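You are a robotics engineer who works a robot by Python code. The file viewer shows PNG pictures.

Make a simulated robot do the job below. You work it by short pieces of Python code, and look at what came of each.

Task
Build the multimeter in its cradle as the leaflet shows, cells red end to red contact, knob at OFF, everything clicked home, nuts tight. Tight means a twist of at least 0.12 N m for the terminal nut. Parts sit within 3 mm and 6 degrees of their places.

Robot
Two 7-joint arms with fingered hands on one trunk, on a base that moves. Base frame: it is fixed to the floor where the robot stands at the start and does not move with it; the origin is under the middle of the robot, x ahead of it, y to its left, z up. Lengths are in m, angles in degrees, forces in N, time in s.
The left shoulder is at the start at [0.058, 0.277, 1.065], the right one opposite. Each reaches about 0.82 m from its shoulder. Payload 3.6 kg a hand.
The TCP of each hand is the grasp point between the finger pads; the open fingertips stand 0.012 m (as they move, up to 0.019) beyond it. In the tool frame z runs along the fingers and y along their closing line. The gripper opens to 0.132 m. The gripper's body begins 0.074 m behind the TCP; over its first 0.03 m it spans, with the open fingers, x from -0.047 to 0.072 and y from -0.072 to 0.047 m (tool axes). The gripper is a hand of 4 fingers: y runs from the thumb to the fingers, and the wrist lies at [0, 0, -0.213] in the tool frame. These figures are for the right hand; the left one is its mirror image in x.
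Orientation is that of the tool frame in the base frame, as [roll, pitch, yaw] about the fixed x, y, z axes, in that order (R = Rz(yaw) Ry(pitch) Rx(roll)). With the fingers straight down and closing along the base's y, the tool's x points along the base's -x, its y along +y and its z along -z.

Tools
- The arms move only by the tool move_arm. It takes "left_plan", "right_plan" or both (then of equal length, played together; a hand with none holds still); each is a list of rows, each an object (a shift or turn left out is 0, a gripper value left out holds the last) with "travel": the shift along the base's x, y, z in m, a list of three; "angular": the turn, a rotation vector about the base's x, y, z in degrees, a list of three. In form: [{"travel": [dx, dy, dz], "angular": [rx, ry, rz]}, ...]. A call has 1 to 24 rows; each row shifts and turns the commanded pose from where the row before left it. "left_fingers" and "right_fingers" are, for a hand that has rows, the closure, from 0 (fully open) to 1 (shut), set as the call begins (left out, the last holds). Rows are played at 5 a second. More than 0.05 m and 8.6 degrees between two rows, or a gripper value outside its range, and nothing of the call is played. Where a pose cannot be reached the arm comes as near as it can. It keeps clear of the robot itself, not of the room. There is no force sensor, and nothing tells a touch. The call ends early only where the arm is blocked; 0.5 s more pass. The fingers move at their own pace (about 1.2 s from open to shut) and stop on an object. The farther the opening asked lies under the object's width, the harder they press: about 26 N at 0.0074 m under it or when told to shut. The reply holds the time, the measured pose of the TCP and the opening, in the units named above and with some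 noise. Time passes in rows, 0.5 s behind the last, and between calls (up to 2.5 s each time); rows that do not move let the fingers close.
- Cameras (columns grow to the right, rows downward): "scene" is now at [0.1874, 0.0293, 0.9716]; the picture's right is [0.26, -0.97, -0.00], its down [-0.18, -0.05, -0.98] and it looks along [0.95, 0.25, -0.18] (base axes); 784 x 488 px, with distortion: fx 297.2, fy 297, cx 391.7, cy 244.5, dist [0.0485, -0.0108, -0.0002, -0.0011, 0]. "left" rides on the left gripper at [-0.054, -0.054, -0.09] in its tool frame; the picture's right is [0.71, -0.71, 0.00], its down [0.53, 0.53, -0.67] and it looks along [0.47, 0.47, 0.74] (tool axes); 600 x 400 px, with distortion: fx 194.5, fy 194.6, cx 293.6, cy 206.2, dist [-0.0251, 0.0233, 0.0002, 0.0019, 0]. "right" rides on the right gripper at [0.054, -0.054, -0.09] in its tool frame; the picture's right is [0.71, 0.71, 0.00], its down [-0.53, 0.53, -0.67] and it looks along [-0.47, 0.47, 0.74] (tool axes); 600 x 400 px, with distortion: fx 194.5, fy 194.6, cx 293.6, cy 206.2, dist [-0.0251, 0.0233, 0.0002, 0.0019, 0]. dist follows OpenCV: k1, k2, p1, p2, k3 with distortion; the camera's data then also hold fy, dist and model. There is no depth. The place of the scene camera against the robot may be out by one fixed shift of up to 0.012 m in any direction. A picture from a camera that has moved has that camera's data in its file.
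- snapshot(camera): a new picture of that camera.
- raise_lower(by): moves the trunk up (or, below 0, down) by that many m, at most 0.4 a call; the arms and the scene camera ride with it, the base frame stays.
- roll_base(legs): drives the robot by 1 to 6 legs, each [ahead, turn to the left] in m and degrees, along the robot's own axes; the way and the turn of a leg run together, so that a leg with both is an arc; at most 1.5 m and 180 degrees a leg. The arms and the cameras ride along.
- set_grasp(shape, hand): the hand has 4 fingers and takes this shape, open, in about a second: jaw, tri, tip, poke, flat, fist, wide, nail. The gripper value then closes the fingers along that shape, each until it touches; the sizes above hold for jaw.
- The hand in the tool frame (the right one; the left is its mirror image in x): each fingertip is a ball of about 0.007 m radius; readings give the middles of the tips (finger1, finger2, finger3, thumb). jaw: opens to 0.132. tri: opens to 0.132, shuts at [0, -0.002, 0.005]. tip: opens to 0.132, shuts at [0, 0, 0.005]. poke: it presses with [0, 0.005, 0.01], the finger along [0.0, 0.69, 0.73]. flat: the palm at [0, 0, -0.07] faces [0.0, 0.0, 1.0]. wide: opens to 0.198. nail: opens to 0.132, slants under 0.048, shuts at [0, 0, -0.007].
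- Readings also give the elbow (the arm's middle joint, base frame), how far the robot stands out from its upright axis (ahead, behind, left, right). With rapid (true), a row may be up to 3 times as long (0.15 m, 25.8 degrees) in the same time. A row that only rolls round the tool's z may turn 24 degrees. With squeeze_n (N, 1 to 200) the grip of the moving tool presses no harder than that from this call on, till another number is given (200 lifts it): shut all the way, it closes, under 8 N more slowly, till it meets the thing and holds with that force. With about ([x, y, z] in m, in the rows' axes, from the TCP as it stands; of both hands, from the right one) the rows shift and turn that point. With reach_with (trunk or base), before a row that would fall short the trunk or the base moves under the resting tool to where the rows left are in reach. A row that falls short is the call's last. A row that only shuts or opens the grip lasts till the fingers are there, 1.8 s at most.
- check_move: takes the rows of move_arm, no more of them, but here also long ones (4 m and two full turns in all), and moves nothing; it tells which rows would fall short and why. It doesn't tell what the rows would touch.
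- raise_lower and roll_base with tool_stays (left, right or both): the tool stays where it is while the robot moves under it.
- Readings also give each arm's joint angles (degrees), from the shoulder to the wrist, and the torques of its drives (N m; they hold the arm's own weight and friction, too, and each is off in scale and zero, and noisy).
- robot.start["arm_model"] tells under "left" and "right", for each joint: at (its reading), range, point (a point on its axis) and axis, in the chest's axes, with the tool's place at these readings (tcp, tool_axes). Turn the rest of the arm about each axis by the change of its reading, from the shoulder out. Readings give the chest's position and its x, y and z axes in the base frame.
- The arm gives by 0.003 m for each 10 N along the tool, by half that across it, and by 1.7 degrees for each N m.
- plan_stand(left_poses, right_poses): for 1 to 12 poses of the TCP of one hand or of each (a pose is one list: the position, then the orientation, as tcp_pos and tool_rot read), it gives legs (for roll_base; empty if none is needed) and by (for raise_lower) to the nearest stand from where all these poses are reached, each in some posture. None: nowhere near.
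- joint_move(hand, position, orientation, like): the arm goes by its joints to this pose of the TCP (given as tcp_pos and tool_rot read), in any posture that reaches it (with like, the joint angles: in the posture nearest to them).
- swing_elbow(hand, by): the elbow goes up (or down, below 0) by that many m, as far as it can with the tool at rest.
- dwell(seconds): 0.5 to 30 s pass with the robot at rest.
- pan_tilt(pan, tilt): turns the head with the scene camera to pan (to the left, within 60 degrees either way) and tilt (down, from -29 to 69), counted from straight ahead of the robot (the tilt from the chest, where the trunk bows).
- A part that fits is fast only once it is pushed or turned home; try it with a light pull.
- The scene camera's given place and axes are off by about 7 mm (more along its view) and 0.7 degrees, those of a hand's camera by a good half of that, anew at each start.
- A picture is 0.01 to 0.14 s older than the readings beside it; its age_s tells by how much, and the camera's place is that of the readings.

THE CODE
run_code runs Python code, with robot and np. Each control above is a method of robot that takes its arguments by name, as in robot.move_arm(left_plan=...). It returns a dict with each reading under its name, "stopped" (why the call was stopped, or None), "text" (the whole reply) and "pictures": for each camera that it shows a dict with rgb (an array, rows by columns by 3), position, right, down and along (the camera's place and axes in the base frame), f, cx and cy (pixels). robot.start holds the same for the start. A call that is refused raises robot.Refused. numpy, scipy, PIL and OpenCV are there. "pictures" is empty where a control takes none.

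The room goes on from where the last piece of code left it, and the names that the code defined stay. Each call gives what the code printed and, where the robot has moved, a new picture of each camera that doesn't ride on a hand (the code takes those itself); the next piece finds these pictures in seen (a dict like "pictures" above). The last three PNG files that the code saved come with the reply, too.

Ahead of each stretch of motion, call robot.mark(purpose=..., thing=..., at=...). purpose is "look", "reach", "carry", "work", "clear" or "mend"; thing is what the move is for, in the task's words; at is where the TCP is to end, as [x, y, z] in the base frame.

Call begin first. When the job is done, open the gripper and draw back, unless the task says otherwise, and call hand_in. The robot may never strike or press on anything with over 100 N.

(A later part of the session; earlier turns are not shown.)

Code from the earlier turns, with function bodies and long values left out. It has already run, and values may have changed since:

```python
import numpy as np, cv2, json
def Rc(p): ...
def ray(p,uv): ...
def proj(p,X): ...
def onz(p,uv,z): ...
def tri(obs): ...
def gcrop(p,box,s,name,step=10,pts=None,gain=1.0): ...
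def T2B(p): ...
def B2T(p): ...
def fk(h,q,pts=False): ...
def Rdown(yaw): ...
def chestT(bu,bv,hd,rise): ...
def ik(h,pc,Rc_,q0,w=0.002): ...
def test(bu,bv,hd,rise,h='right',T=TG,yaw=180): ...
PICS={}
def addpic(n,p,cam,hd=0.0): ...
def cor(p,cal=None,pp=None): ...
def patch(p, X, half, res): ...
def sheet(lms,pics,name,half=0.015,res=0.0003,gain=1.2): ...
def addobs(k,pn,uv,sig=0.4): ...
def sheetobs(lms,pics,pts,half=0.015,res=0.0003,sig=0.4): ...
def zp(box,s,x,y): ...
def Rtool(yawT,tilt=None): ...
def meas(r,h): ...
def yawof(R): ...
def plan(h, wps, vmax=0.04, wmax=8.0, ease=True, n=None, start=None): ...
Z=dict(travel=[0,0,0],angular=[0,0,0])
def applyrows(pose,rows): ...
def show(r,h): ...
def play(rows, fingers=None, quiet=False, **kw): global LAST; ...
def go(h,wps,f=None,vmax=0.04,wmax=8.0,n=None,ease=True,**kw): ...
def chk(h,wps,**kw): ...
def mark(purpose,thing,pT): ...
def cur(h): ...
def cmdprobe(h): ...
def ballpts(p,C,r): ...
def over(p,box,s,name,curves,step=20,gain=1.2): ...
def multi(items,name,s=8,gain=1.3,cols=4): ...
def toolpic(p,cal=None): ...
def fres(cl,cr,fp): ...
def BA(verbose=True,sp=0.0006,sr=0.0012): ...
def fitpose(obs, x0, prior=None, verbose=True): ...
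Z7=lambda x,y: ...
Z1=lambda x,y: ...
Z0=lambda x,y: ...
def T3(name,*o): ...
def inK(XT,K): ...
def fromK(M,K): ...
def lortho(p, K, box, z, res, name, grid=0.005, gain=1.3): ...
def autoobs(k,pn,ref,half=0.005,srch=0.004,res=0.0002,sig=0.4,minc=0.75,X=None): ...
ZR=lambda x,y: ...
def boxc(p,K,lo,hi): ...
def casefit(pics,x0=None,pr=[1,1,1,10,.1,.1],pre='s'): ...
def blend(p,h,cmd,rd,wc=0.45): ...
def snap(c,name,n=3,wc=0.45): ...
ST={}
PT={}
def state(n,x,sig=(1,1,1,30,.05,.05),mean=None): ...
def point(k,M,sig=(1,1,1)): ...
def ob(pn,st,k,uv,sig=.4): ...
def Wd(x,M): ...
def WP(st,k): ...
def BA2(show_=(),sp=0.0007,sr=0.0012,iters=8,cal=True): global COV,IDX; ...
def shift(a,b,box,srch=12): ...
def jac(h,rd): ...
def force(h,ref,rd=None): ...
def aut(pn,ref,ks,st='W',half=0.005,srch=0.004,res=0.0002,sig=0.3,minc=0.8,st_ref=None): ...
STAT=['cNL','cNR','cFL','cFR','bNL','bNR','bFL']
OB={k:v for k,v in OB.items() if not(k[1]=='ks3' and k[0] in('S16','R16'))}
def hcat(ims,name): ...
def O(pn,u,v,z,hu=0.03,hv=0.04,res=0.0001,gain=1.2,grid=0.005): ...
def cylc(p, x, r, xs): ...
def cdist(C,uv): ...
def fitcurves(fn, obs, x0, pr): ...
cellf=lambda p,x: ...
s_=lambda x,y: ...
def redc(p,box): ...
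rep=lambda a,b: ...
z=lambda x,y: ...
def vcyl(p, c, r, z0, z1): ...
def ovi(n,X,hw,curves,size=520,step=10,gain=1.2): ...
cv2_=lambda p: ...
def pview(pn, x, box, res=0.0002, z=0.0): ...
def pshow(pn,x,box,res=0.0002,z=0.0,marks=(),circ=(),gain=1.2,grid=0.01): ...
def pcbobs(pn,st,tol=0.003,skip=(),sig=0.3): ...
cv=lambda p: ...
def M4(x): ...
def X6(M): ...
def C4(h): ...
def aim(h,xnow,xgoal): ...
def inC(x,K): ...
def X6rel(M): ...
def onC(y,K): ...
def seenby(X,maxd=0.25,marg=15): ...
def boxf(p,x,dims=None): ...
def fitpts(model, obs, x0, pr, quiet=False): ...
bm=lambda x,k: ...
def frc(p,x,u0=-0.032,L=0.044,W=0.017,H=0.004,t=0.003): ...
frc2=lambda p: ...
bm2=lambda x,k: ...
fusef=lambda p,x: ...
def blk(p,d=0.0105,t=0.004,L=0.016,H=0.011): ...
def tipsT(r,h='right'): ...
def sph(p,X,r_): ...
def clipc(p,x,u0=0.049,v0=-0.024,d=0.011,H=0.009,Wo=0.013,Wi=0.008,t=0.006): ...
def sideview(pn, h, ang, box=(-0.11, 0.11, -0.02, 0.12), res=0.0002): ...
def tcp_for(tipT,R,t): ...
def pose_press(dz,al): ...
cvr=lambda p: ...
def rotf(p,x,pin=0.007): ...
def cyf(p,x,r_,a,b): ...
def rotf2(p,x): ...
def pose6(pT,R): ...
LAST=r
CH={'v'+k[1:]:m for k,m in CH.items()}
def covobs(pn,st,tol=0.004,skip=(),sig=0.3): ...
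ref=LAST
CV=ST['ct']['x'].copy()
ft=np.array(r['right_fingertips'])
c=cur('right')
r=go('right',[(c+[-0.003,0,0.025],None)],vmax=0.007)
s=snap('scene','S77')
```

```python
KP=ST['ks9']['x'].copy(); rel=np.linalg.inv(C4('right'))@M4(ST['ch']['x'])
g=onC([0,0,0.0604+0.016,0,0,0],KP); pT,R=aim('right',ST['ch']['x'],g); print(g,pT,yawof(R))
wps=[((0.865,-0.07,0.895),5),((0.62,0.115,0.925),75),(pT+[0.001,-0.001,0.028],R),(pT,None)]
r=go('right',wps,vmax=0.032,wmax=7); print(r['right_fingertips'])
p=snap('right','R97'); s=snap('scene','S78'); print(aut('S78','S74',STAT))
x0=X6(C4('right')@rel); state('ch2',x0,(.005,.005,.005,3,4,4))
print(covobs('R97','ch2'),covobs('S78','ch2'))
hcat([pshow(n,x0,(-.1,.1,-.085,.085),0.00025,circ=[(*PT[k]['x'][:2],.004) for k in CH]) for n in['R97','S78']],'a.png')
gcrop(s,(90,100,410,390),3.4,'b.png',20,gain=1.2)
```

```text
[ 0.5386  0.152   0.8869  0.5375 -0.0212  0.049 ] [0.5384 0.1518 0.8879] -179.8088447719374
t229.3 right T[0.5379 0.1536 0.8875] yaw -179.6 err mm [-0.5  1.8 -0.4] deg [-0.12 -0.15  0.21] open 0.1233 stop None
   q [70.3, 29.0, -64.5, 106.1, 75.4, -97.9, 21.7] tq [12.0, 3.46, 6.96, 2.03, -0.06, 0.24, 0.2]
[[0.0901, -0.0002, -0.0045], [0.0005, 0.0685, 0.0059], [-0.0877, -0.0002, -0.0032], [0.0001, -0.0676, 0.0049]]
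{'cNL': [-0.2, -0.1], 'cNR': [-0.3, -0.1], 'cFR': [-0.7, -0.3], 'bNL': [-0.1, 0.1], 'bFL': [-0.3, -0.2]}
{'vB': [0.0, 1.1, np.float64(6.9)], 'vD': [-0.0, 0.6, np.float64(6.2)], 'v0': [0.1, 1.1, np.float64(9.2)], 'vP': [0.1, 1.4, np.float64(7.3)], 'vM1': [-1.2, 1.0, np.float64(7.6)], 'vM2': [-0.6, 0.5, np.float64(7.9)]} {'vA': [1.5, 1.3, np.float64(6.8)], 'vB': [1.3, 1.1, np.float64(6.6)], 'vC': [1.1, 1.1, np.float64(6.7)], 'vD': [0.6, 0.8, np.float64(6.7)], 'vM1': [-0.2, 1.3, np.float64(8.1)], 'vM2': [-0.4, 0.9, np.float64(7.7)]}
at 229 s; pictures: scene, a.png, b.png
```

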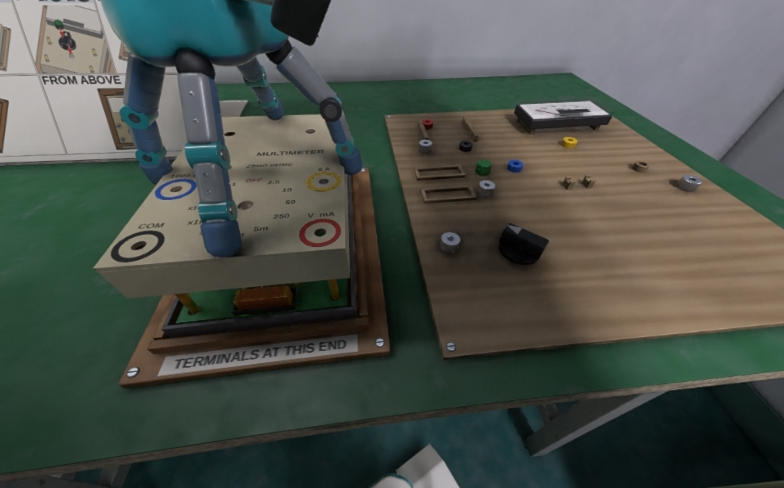

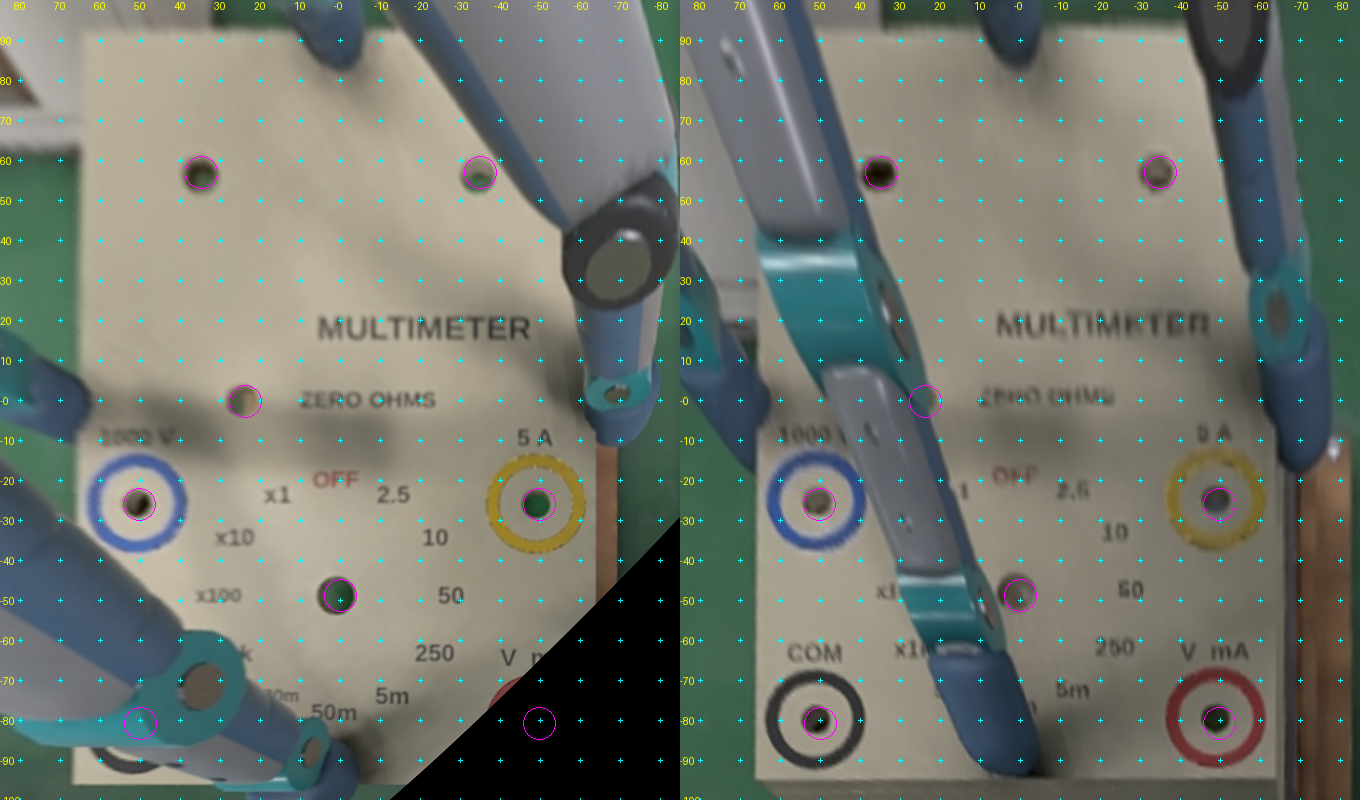

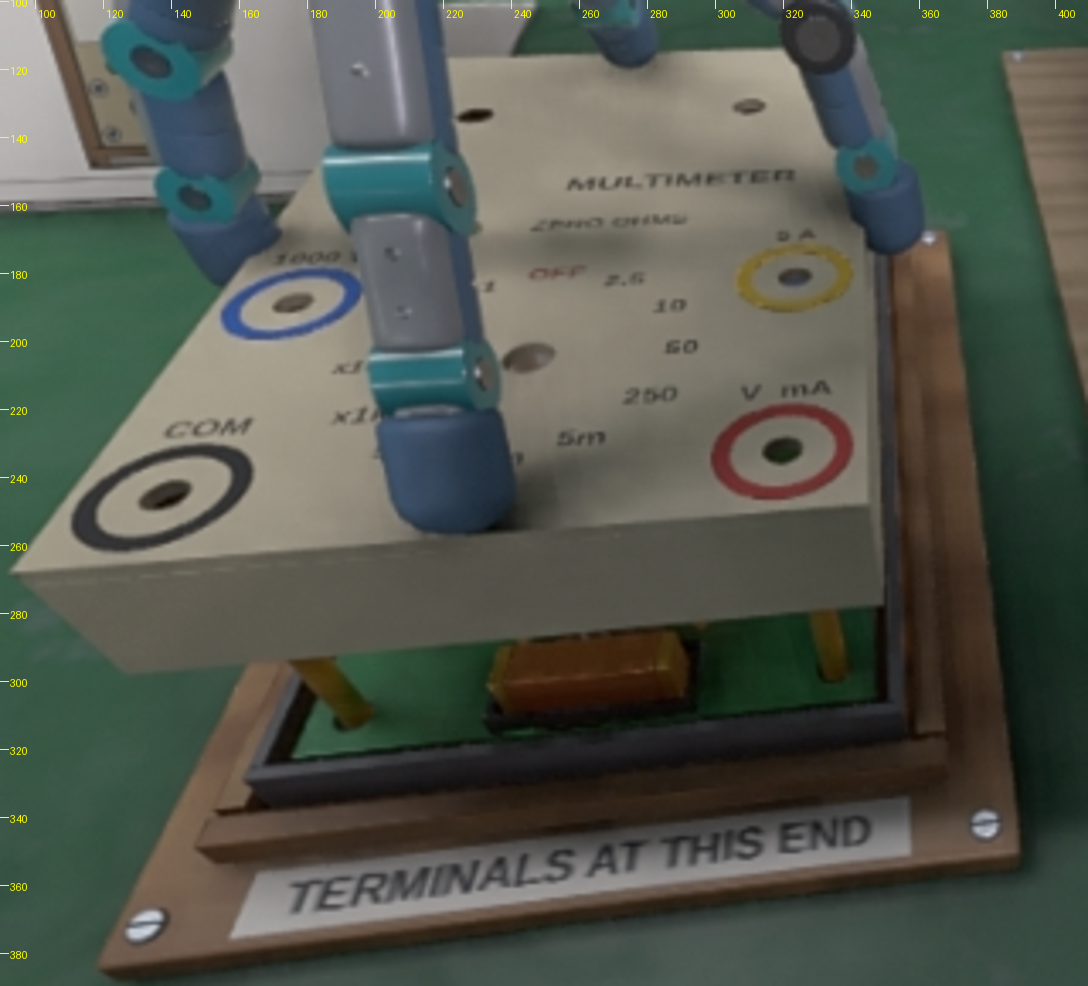

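```python
def ringobs(pn,st,keys=('vA','vB','vC','vD'),sig=0.2,minc=0.72):
    x=ST[st]['x']; out={}; res=0.0002
    yy,xx=np.mgrid[-70:71,-70:71]*res; rr=np.hypot(xx,yy); T=cv2.GaussianBlur(((rr>0.0098)&(rr<0.0122)).astype(np.float32),(0,0),2); Mk=((rr>0.0075)&(rr<0.0138)).astype(np.float32)
    for k in keys:
        m=PT[k]['x']; img,M=pview(pn,x,(m[0]-.0181,m[0]+.018,m[1]-.0181,m[1]+.018),res); f=img.astype(np.float32)
        if (f.sum(2)==0).mean()>0.02: continue
        rad=np.hypot(M[...,0]-m[0],M[...,1]-m[1]); bg=np.median(f[(rad>.005)&(rad<.008)],0); g=np.linalg.norm(f-bg,axis=2).astype(np.float32)
        mm=cv2.matchTemplate(g,T,cv2.TM_CCOEFF_NORMED,mask=Mk); i,j=np.unravel_index(np.nanargmax(mm),mm.shape)
        if mm[i,j]<minc or i in(0,mm.shape[0]-1) or j in(0,mm.shape[1]-1): continue
        di=.5*(mm[i-1,j]-mm[i+1,j])/(mm[i-1,j]-2*mm[i,j]+mm[i+1,j]); dj=.5*(mm[i,j-1]-mm[i,j+1])/(mm[i,j-1]-2*mm[i,j]+mm[i,j+1])
        cc=M[i+70,j+70]-[di*res,dj*res,0]; ob(pn,st,k,proj(cor(pn),Wd(x,cc)),sig); out[k]=((cc-m)[:2]*1000).round(1).tolist()+[round(float(mm[i,j]),2)]
    return out
for n,st in [('R93','ct'),('R94','ct'),('R92','ct'),('R97','ch2'),('S78','ch2')]: print(n,ringobs(n,st))
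print(aut('R97','R45',STAT,minc=.7))
# case corners in the low view
state('ks10',KP.copy(),(.003,.003,.0005,2,.05,.05)); print(aut('S77','S74',['A','B','C','D'],'ks10',st_ref='ks9',half=.004,minc=.7))
ob('S74','ks9','B',proj(cor('S74'),WP('ks9','B')),5); print(aut('S77','S74',['B'],'ks10',st_ref='ks9',half=.004,minc=.7)); OB.pop(('S74','ks9','B')); OB.pop(('S77','ks10','B'),None)
BA2(['ch2','R97','S78','ks9','ks10']); KP=ST['ks9']['x'].copy(); x=ST['ch2']['x']; print(inC(x,KP))
for k in 'ABCD': print(k,((np.linalg.inv(M4(KP))@np.r_[Wd(x,PT['v'+k]['x']),1])[:3]-PT[k]['x']).round(4))
print(shift(PICS['S77'],PICS['S78'],(155,312,360,340)),shift(PICS['S77'],PICS['S78'],(125,345,385,385)))
c74=cor('S74')
hcat([ovi('S74',B2T(WP('ks9',k)),14,lambda p:cyf(p,np.r_[B2T(WP('ks9',k)),0,0,0],.0027,-.02,0),size=380,step=5,gain=1.3) for k in 'ABCD'],'a.png')
```

```text
R93 {'vB': [0.2, 0.1, 0.92], 'vC': [-0.0, 0.4, 0.91], 'vD': [0.2, 0.3, 0.96]}
R94 {'vB': [0.3, 0.0, 0.92], 'vD': [0.2, 0.4, 0.96]}
R92 {'vB': [0.2, 0.1, 0.92], 'vC': [-0.0, 0.2, 0.96], 'vD': [0.1, 0.1, 0.95]}
R97 {'vB': [0.2, 1.0, 0.92], 'vD': [0.3, 0.8, 0.91]}
S78 {'vA': [1.7, 1.2, 0.92], 'vB': [1.2, 1.1, 0.86], 'vC': [1.2, 1.3, 0.93], 'vD': [0.9, 0.9, 0.89]}
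{'bFL': [-2.7, -1.0]}
{'A': [-0.0, -0.1], 'C': [-0.0, -0.0], 'D': [0.1, 0.1]}
{'B': [0.2, 0.1]}
state ch2 [0.5397 0.1532 0.8869] [ 0.64 -0.1   0.39] +- [0.3 0.2 0.4] [0.1  0.12 0.11]
R97 ch2 {'vB': [0.0, 0.1], 'vD': [0.2, 0.0], 'v0': [-0.2, 0.1], 'vP': [-0.3, -0.5], 'vM1': [-0.3, 0.2], 'vM2': [0.0, -0.1]}
R97 W {'bFL': [0.2, 0.3]}
   pp [ 0.01 -0.05  0.11] [1.  0.1 0.1]
S78 W rms 0.19
S78 ch2 {'vA': [0.1, 0.1], 'vB': [-0.1, -0.0], 'vC': [0.0, -0.1], 'vD': [-0.2, 0.0], 'vM1': [0.2, 0.1], 'vM2': [0.2, 0.0]}
   pp [-0.   -0.01  0.01] [0.1 0.  0.1]
state ks9 [0.5384 0.1519 0.8105] [ 0.54 -0.02  0.05] +- [0.3 0.3 0.3] [0.15 0.05 0.05]
state ks10 [0.5384 0.1519 0.8106] [ 0.56 -0.02  0.05] +- [0.4 0.4 0.4] [0.18 0.05 0.05]
[ 0.0012  0.0013  0.0764  0.0955 -0.0733  0.342 ]
A [0.0013 0.0012 0.0165]
B [0.0012 0.0013 0.0159]
C [0.001  0.0011 0.0163]
D [0.001  0.0011 0.0161]
(array([-0.03,  0.03]), 0.71) (array([-0.13, -0.19]), 0.94)
at 229 s; pictures: a.png
```

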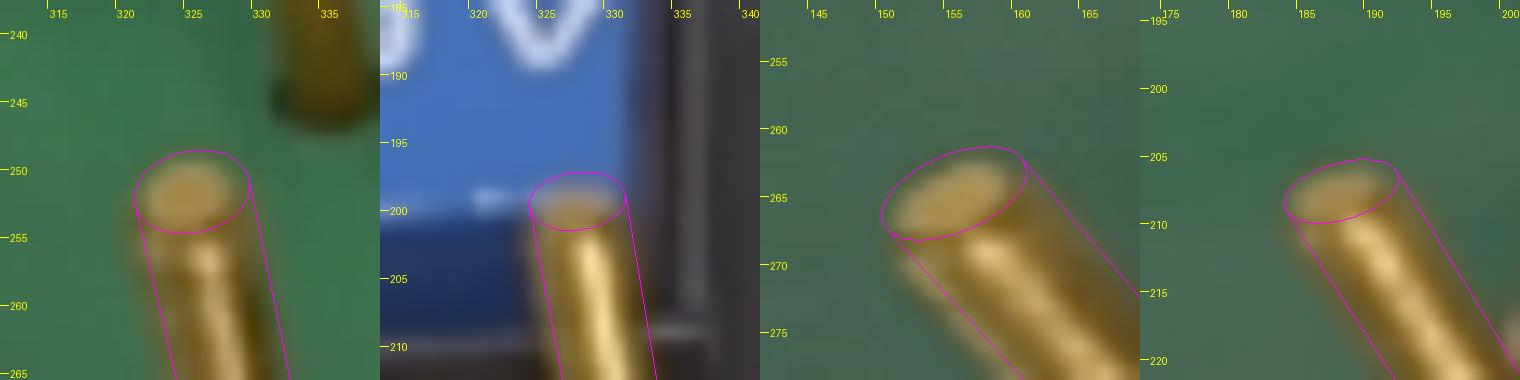

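```python
ref=LAST; rel=np.linalg.inv(C4('right'))@M4(ST['ch2']['x'])
def cg(z): return aim('right',X6(C4('right')@rel),onC([-0.0001,0.0001,z,0,0,0],KP))
r=go('right',[cg(0.069),(cg(0.0565)[0],None)],vmax=0.003); force('right',ref); print(r['right_fingertips'])
p=snap('right','R98'); s=snap('scene','S79'); aut('S79','S74',STAT)
x0=X6(C4('right')@rel); state('ch3',x0,(.005,.005,.005,3,4,4))
print(ringobs('R98','ch3'),ringobs('S79','ch3'),covobs('R98','ch3',skip=('vA','vB','vC','vD','v0','vP')),covobs('S79','ch3',skip=('vA','vB','vC','vD','v0','vP')))
BA2(['ch3']); print(inC(ST['ch3']['x'],KP))
gcrop(s,(90,100,410,390),3.4,'b.png',20,gain=1.2); gcrop(p,(160,40,460,270),3.6,'a.png',20,gain=1.2)
```

```text
t231.4 right T[0.5393 0.1518 0.8664] yaw -179.5 err mm [ 2.2  1.2 -1.6] deg [-0.3  -0.21  0.4 ] open 0.1233 stop None
   q [68.5, 28.8, -66.3, 105.8, 72.8, -96.3, 21.4] tq [12.0, 3.23, 6.92, 2.16, -0.13, 0.23, 0.21]
   force by hand N [-0.1  0.1 -0.1] Nm [-0.01 -0.07 -0.01]
[[0.0884, 0.0007, -0.0038], [0.0005, 0.0685, 0.0059], [-0.0877, -0.0002, -0.0032], [0.0001, -0.0676, 0.0049]]
{'vB': [0.2, -0.5, 0.9], 'vD': [0.3, -2.0, 0.92]} {'vA': [-0.3, -0.8, 0.88], 'vB': [-0.7, -0.9, 0.82], 'vC': [-0.7, -1.7, 0.93], 'vD': [-1.0, -1.8, 0.9]} {'vM1': [-1.0, -0.8, np.float64(8.0)], 'vM2': [-0.8, -1.7, np.float64(7.9)]} {'vM1': [-1.2, -0.7, np.float64(7.9)]}
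state ch3 [0.5391 0.1514 0.8661] [ 0.49 -0.21  0.03] +- [0.3 0.2 0.4] [0.1  0.15 0.13]
[ 0.0006 -0.0006  0.0556 -0.0535 -0.1874 -0.0242]
at 231 s; pictures: scene, b.png, a.png
```

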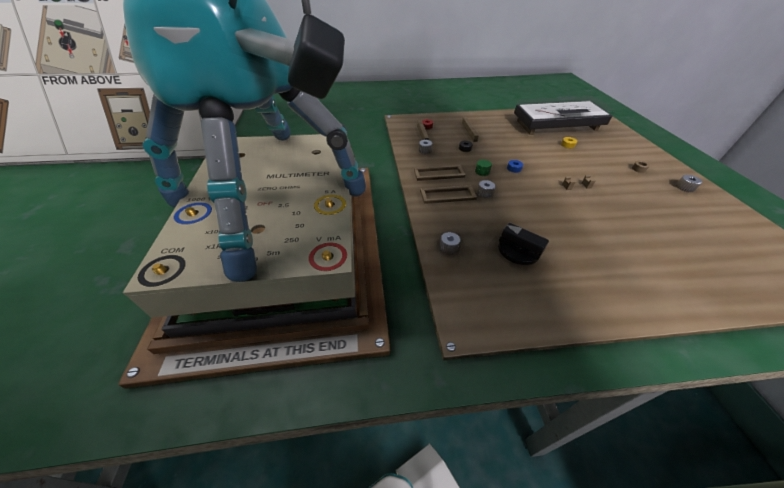

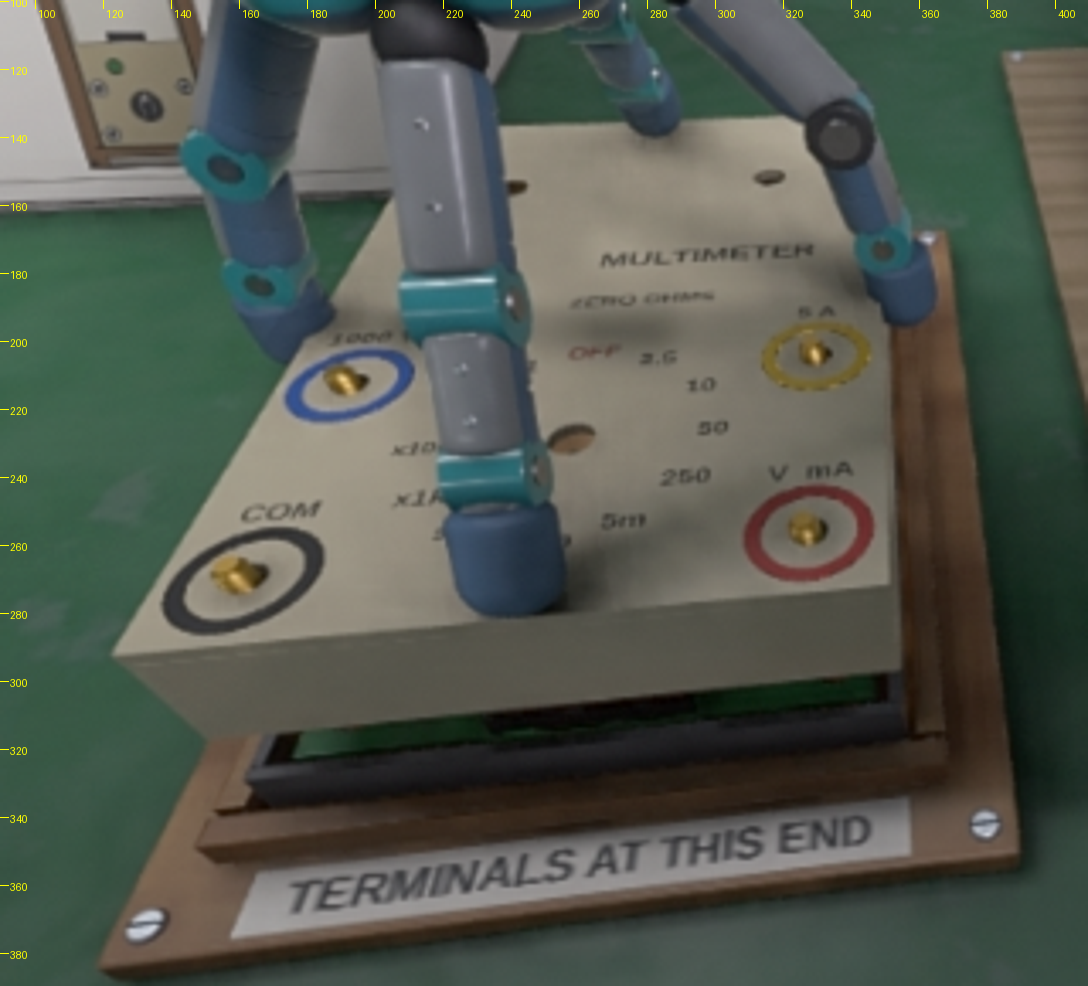

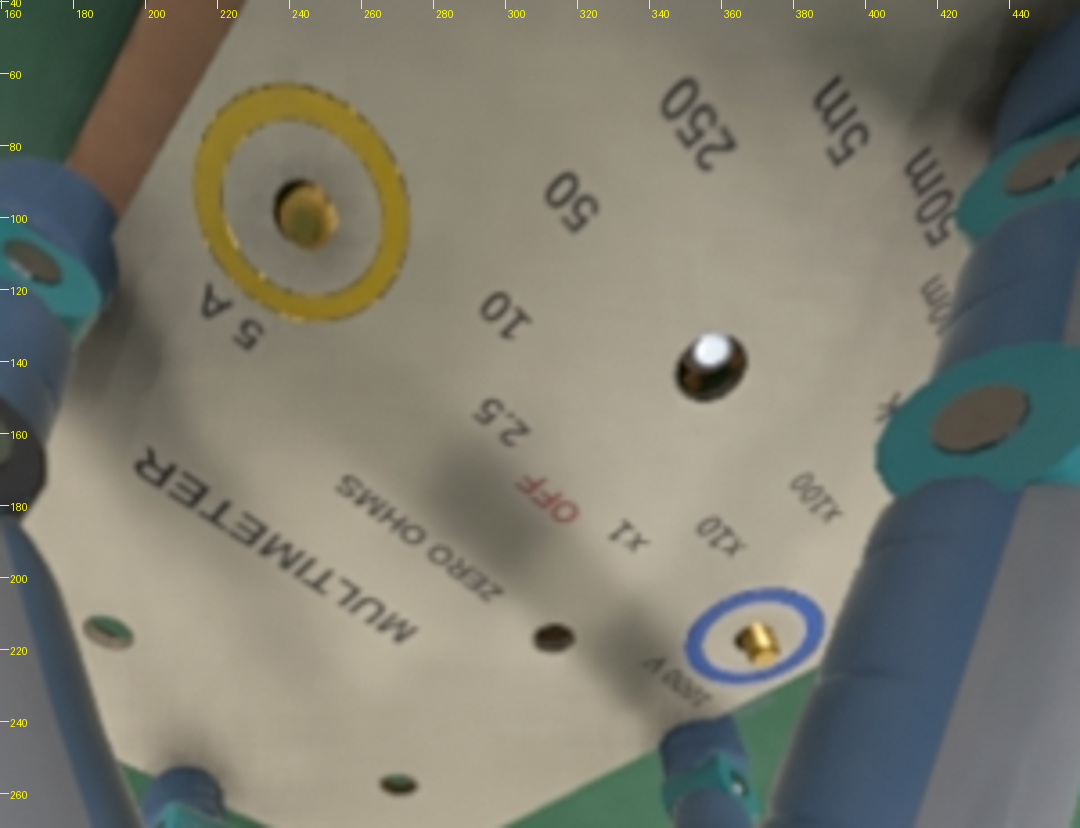

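```python
ref=LAST; c=cur('right')
r=go('right',[(c+[-0.0009,0.0003,-0.003],None),(c+[-0.001,0.0003,-0.0135],None)],vmax=0.003); force('right',ref); print(r['right_fingertips'])
p=snap('right','R99'); s=snap('scene','S80'); aut('S80','S74',STAT)
state('ch4',ST['ch3']['x']+[-.0008,0.0003,-0.0135,0,0,0],(.005,.005,.005,3,4,4)); SK=('vA','vB','vC','vD','v0','vP')
print(ringobs('R99','ch4'),ringobs('S80','ch4'),covobs('R99','ch4',skip=SK),covobs('S80','ch4',skip=SK))
BA2(['ch4']); print(inC(ST['ch4']['x'],KP))
gcrop(s,(110,120,410,390),3.6,'b.png',20,gain=1.2); gcrop(p,(160,40,460,270),3.6,'a.png',20,gain=1.2)
```

```text
t233.0 right T[0.5365 0.1523 0.8544] yaw -179.5 err mm [ 0.4  1.3 -0.1] deg [-0.3  -0.21  0.4 ] open 0.1233 stop None
   q [67.5, 28.3, -67.4, 105.0, 71.3, -95.2, 21.0] tq [11.94, 3.33, 6.92, 2.39, -0.14, 0.22, 0.26]
   force by hand N [-0.2 -0.2  0.2] Nm [ 0.03 -0.04 -0.05]
[[0.0885, 0.0002, -0.0025], [0.0005, 0.0685, 0.0059], [-0.0877, -0.0002, -0.0032], [0.0006, -0.068, 0.0065]]
{'vB': [-0.9, 0.3, 0.75], 'vD': [-0.7, 0.3, 0.83]} {'vC': [-0.7, 0.2, 0.88], 'vD': [-0.5, 0.4, 0.83]} {'vM1': [-1.6, 0.7, np.float64(7.1)], 'vM2': [-0.7, 0.4, np.float64(8.0)]} {'vM1': [-1.0, 0.4, np.float64(7.2)]}
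state ch4 [0.5379 0.1519 0.8525] [ 0.62  0.38 -0.11] +- [0.3 0.3 0.4] [0.12 0.26 0.18]
[-0.0006 -0.      0.042   0.082   0.4044 -0.1555]
at 233 s; pictures: scene, b.png, a.png
```

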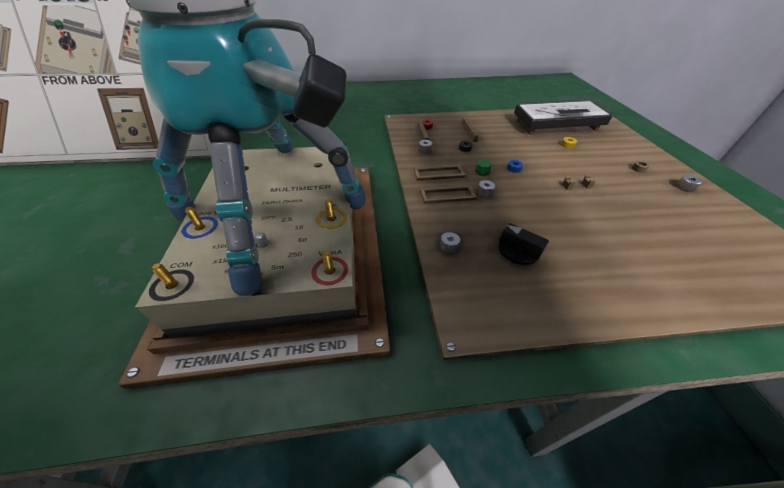

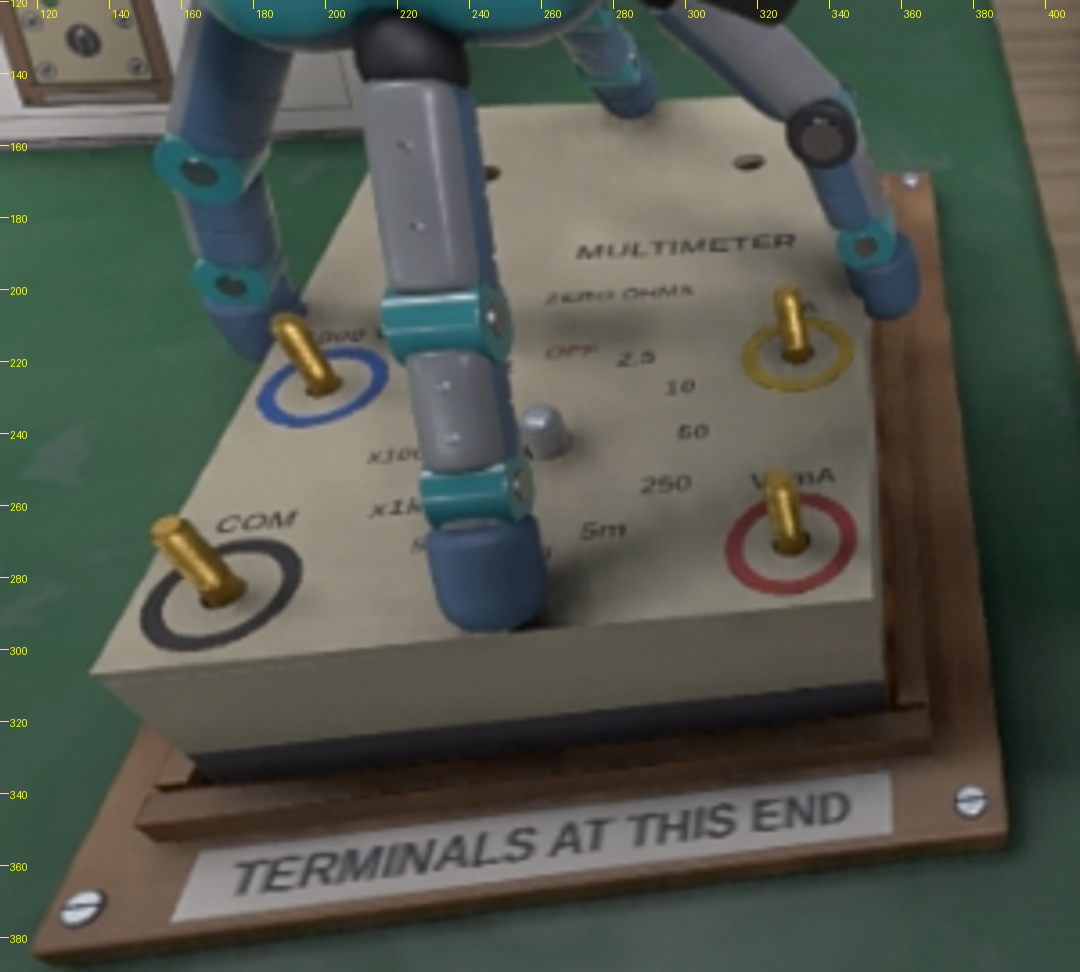

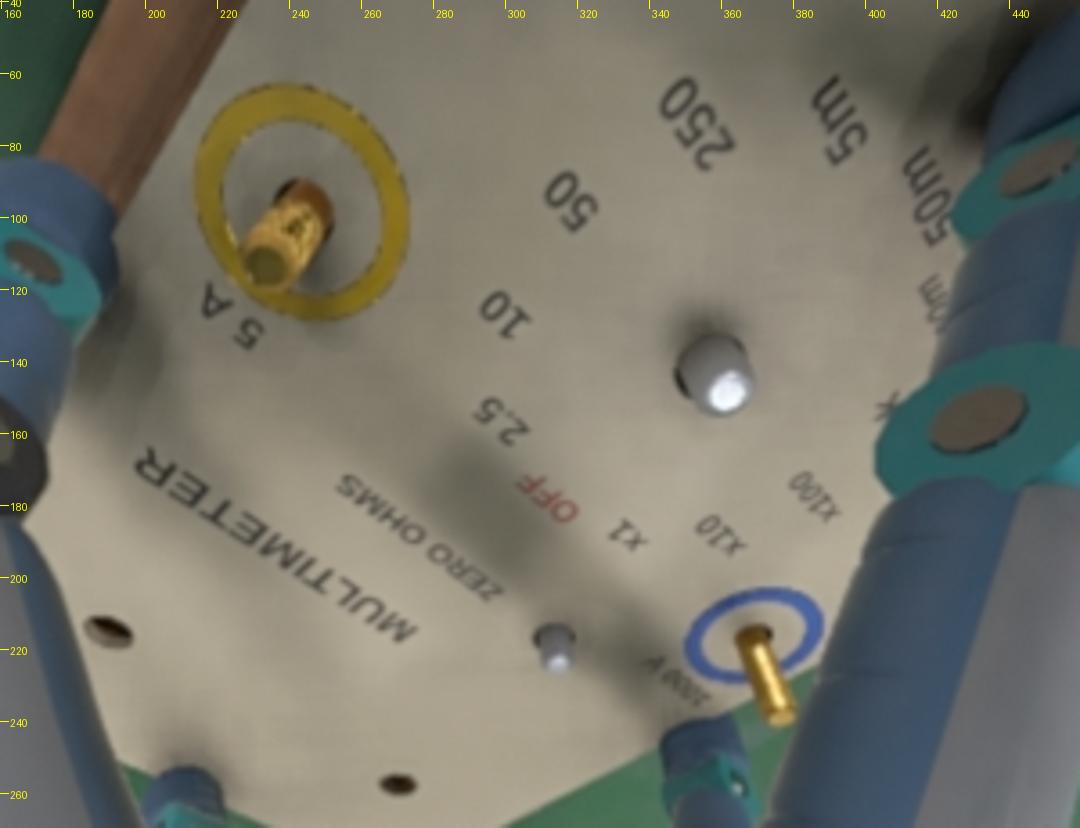

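```python
c=cur('right'); mark('work','cover',c+[0,0,-0.011])
r=go('right',[(c+[0.0003,-0.0015,-0.011],None)],n=4,ease=False); force('right',ref); print(r['right_fingertips'])
p=snap('right','R100',wc=0); s=snap('scene','S81'); aut('S81','S74',STAT)
state('ch5',ST['ch4']['x']+[0,0,-0.002,0,0,0],(.005,.005,.005,3,4,4))
print(ringobs('R100','ch5'),ringobs('S81','ch5',minc=.6),covobs('R100','ch5',skip=SK),covobs('S81','ch5',skip=SK))
BA2(['ch5']); print(inC(ST['ch5']['x'],KP))
gcrop(s,(110,120,410,390),3.6,'b.png',20,gain=1.2)
print(shift(PICS['S80'],PICS['S81'],(310,280,355,300)),shift(PICS['S80'],PICS['S81'],(125,345,385,385)),shift(PICS['S80'],PICS['S81'],(305,158,330,172)))
```

```text
t234.2 right T[0.5373 0.152  0.8538] yaw -179.5 err mm [ 0.9  2.5 10.3] deg [ 0.1  -0.21  0.4 ] open 0.1233 stop None
   q [67.1, 28.4, -67.5, 105.2, 70.8, -94.7, 21.0] tq [5.69, 2.5, 0.98, 0.78, 0.07, 0.36, 0.24]
   force by hand N [ -1.4   0.3 -19.1] Nm [-0.02 -0.07 -0.02]
[[0.0901, -0.0002, -0.0047], [0.0005, 0.0685, 0.0059], [-0.0889, -0.0005, -0.0027], [0.0001, -0.0677, 0.0053]]
{'vD': [0.9, 3.1, 0.79]} {'vA': [1.2, 0.5, 0.7], 'vC': [0.7, 0.8, 0.88], 'vD': [1.1, 0.8, 0.84]} {'vM1': [2.9, 1.0, np.float64(7.0)]} {'vM1': [2.2, 0.6, np.float64(7.8)]}
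state ch5 [0.538  0.1521 0.8518] [ 0.57  0.07 -0.09] +- [0.3 0.3 0.4] [0.13 0.2  0.16]
[-0.0005  0.0001  0.0413  0.0259  0.0902 -0.1344]
(array([-0.25,  0.67]), 0.97) (array([ 0.35, -0.72]), 0.98) (array([0.17, 1.  ]), 0.96)
at 234 s; pictures: scene, b.png
```

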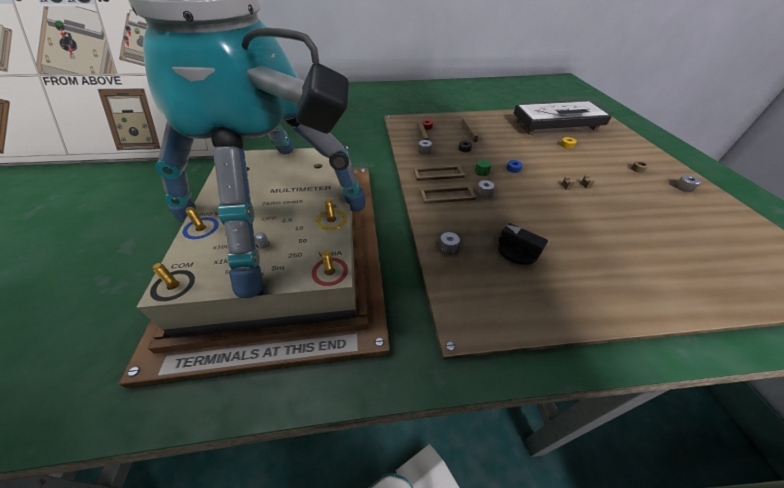

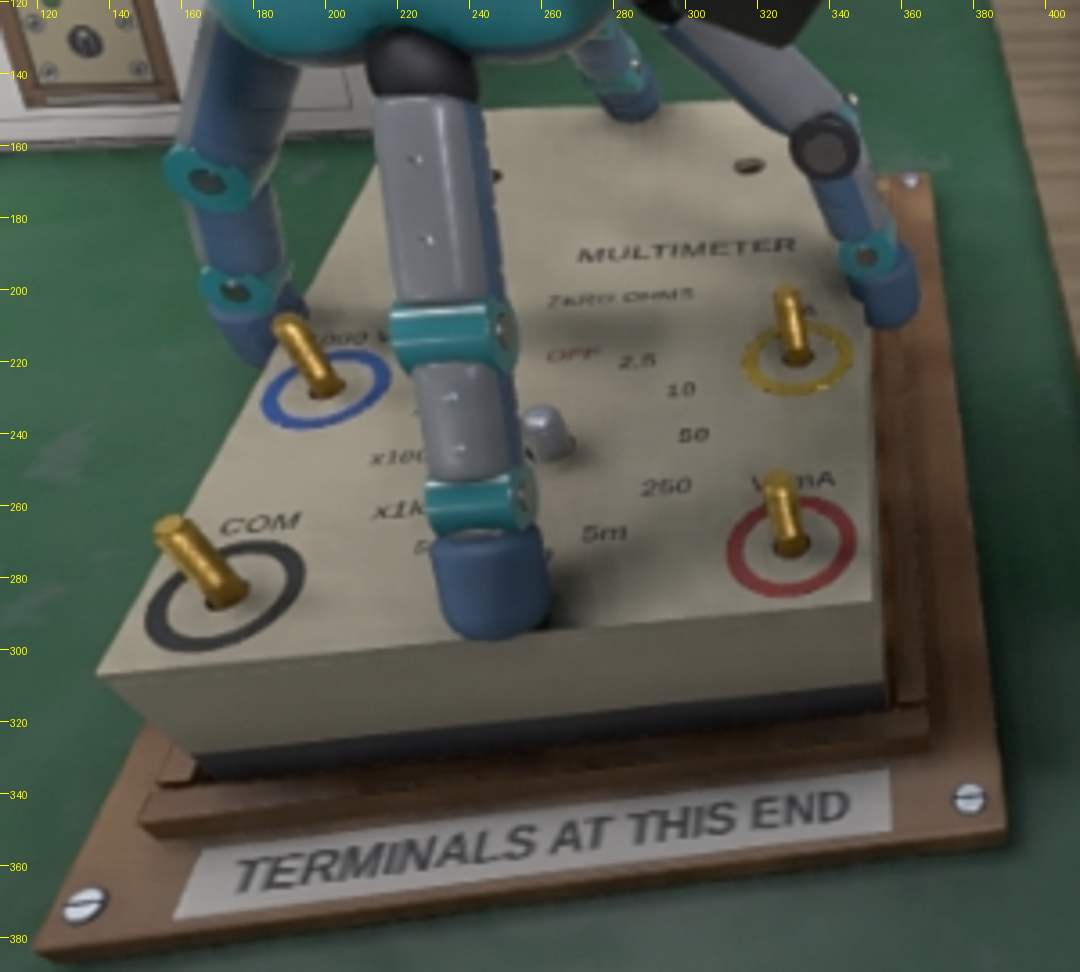

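```python
CC=ST['ch5']['x'].copy(); c81=cor('S81')
ring=lambda K,z:Wd(K,[[-.095,.065,z],[-.095,.03,z],[-.095,0,z],[-.095,-.03,z],[-.095,-.065,z]])
over(c81,(125,270,375,350),5,'a.png',[proj(c81,ring(KP,0.0133)),proj(c81,ring(CC,0))],10,1.4)
MT=np.array([0.752,-0.2275,0.815,0,0,0]); MD=(0.058,0.12,0.017)
hcat([ovi(n,MT[:3]+[0,0,.008],hw,lambda p:boxf(p,MT,MD),size=420) for n,hw in [('S74',(56,30))]]+[ovi('S73',MT[:3]+[0,0,.008],(48,26),lambda p:boxf(p,MT,MD),size=420)],'b.png')
hcat([ovi(n,MT[:3]+[0,0,.008],hw,None,size=420,gain=1.6) for n,hw in [('S74',(56,30)),('S0',(56,30))]],'c.png')
```

```text
at 234 s; pictures: a.png, b.png, c.png
```

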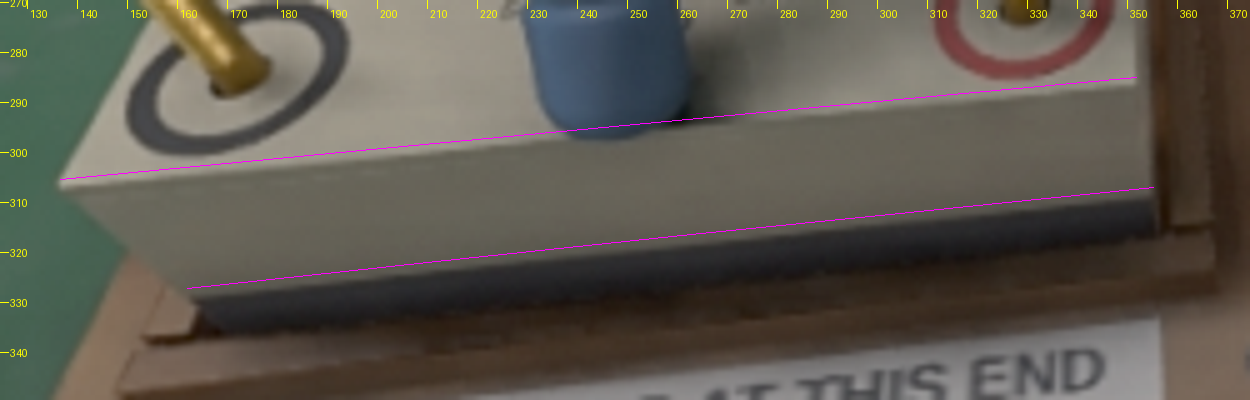

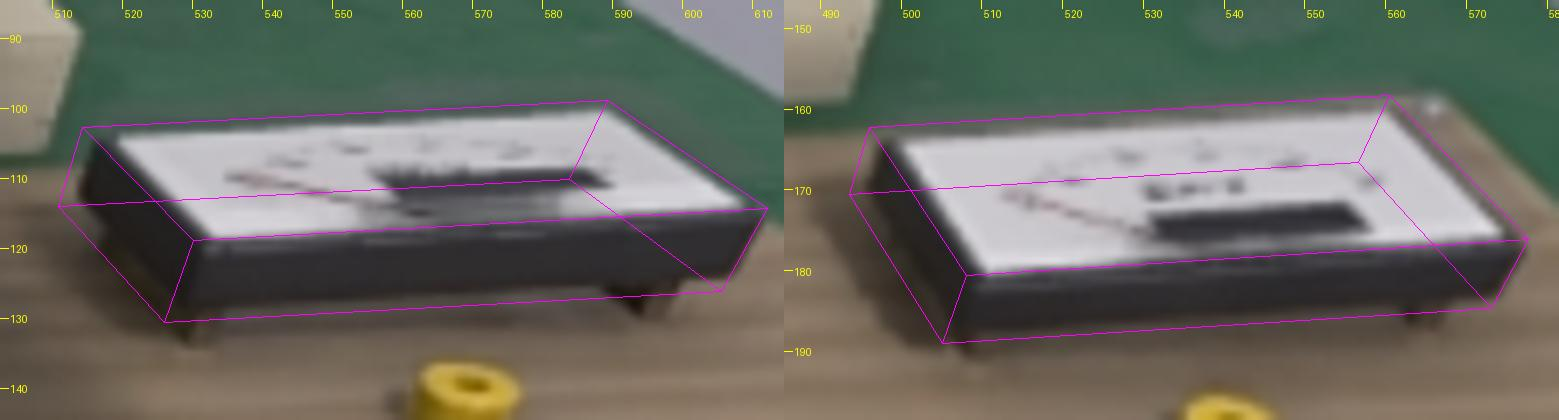

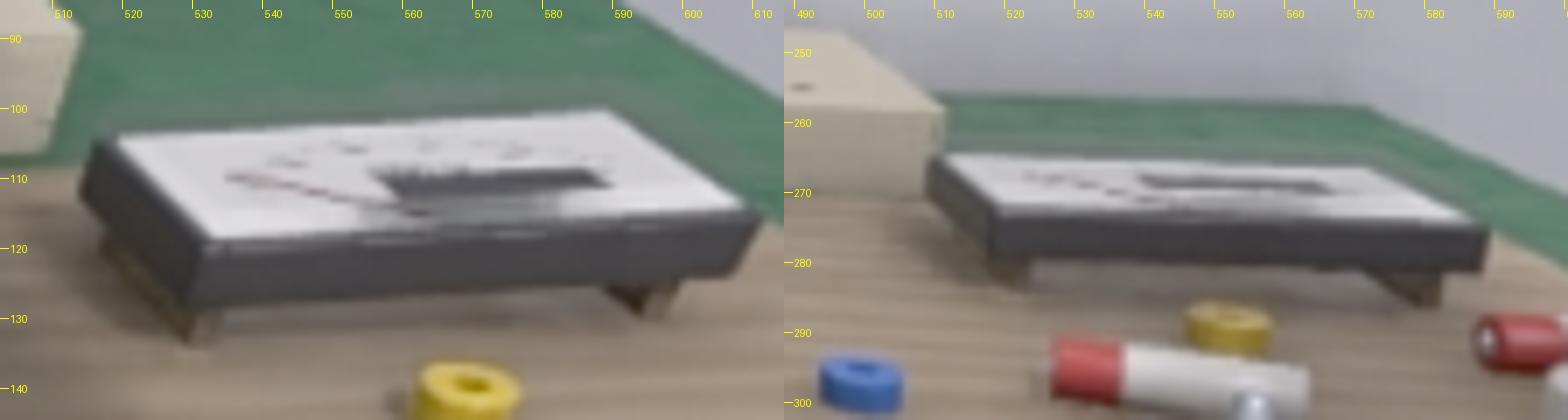

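```python
obs=[('S74',(1,1,1),(516,104.8),.7),('S74',(-1,1,1),(530.3,119.8),.5),('S74',(-1,-1,1),(611.5,114.8),.5),('S74',(-1,1,0),(528.3,128.3),.6),('S74',(-1,-1,0),(607,123.8),.5),('S74',(1,1,0),(514,112),.7),
('S0',(-1,1,1),(519,273),.6),('S0',(-1,-1,1),(589,274.3),.5),('S0',(1,1,1),(509.5,264.5),.7),('S0',(-1,1,0),(518.7,280),.6),('S0',(-1,-1,0),(588,281.3),.5),('S0',(1,1,0),(509,271),.7)]
xm=fitpts(bm,obs,[*MT,*MD],[.01,.01,.005,3,.01,.01,.005,.01,.01])
c=cur('right'); mark('clear','cover',c+[0,0,0.06])
rows=plan('right',[(c+[0,0.001,0.009],None)],n=2,ease=False)
r=play({'right':rows},{'right':0.0}); print(r['right_fingertips'])
mark('reach','meter',(xm[0],xm[1],0.83))
wps=[(c+[0,0.001,0.04],None),(c+[0.01,-0.01,0.058],None),((0.70,-0.15,0.89),None),((xm[0],xm[1],0.862),Rtool(180))]
chk('right',wps)
if r['right_opening']>0.129: r=go('right',wps,vmax=0.04)
p=snap('right','R101'); s=snap('scene','S82',n=6); aut('S82','S74',STAT); BA2()
over(cor('R101'),(100,0,500,300),3,'a.png',boxf(cor('R101'),xm),20,1.0)
gcrop(s,(110,120,410,390),3.6,'b.png',20,gain=1.2)
```

```text
fit [ 0.7532 -0.2302  0.8173  0.4014 -0.0007 -0.      0.0548  0.1186  0.0123] 
 +- [0.0018 0.001  0.0007 0.4963 0.01   0.01   0.0014 0.0008 0.0005] 
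 res [-0.  -0.6  2.1 -0.3 -0.4  0.3 -0.  -0.1 -0.8 -0.5 -0.8  0.9 -0.8 -0.9  0.5  1.4 -0.1  0.6 -1.3 -1.7  0.7  0.9 -0.1 -0.2]
t235.1 right T[0.5359 0.1522 0.8541] yaw -179.5 err mm [-0.5  1.7  1.6] deg [ 0.   -0.21  0.4 ] open 0.1303 stop None
   q [67.3, 28.5, -67.3, 105.5, 71.1, -95.0, 21.2] tq [10.26, 4.24, 5.29, 1.93, -0.04, 0.08, 0.26]
[[0.0886, -0.0006, -0.0027], [0.0007, 0.072, 0.0047], [-0.0879, 0.0, -0.0023], [-0.0008, -0.0719, 0.0047]]
every row is in reach
right fingertips at the last pose, as now bent (base frame): [[0.693, -0.12, 0.865], [0.768, -0.034, 0.857], [0.867, -0.09, 0.864], [0.792, -0.176, 0.857]]
t238.5 right T[ 0.7521 -0.2311  0.8605] yaw -179.6 err mm [-1.  -0.9 -1.5] deg [-0.2 -0.   0.4] open 0.1307 stop None
   q [41.6, 86.2, -52.0, 98.6, 88.3, -75.7, -42.5] tq [7.36, 10.19, 6.64, 1.0, -0.16, 0.22, 0.31]
at 239 s; pictures: scene, a.png, b.png
```

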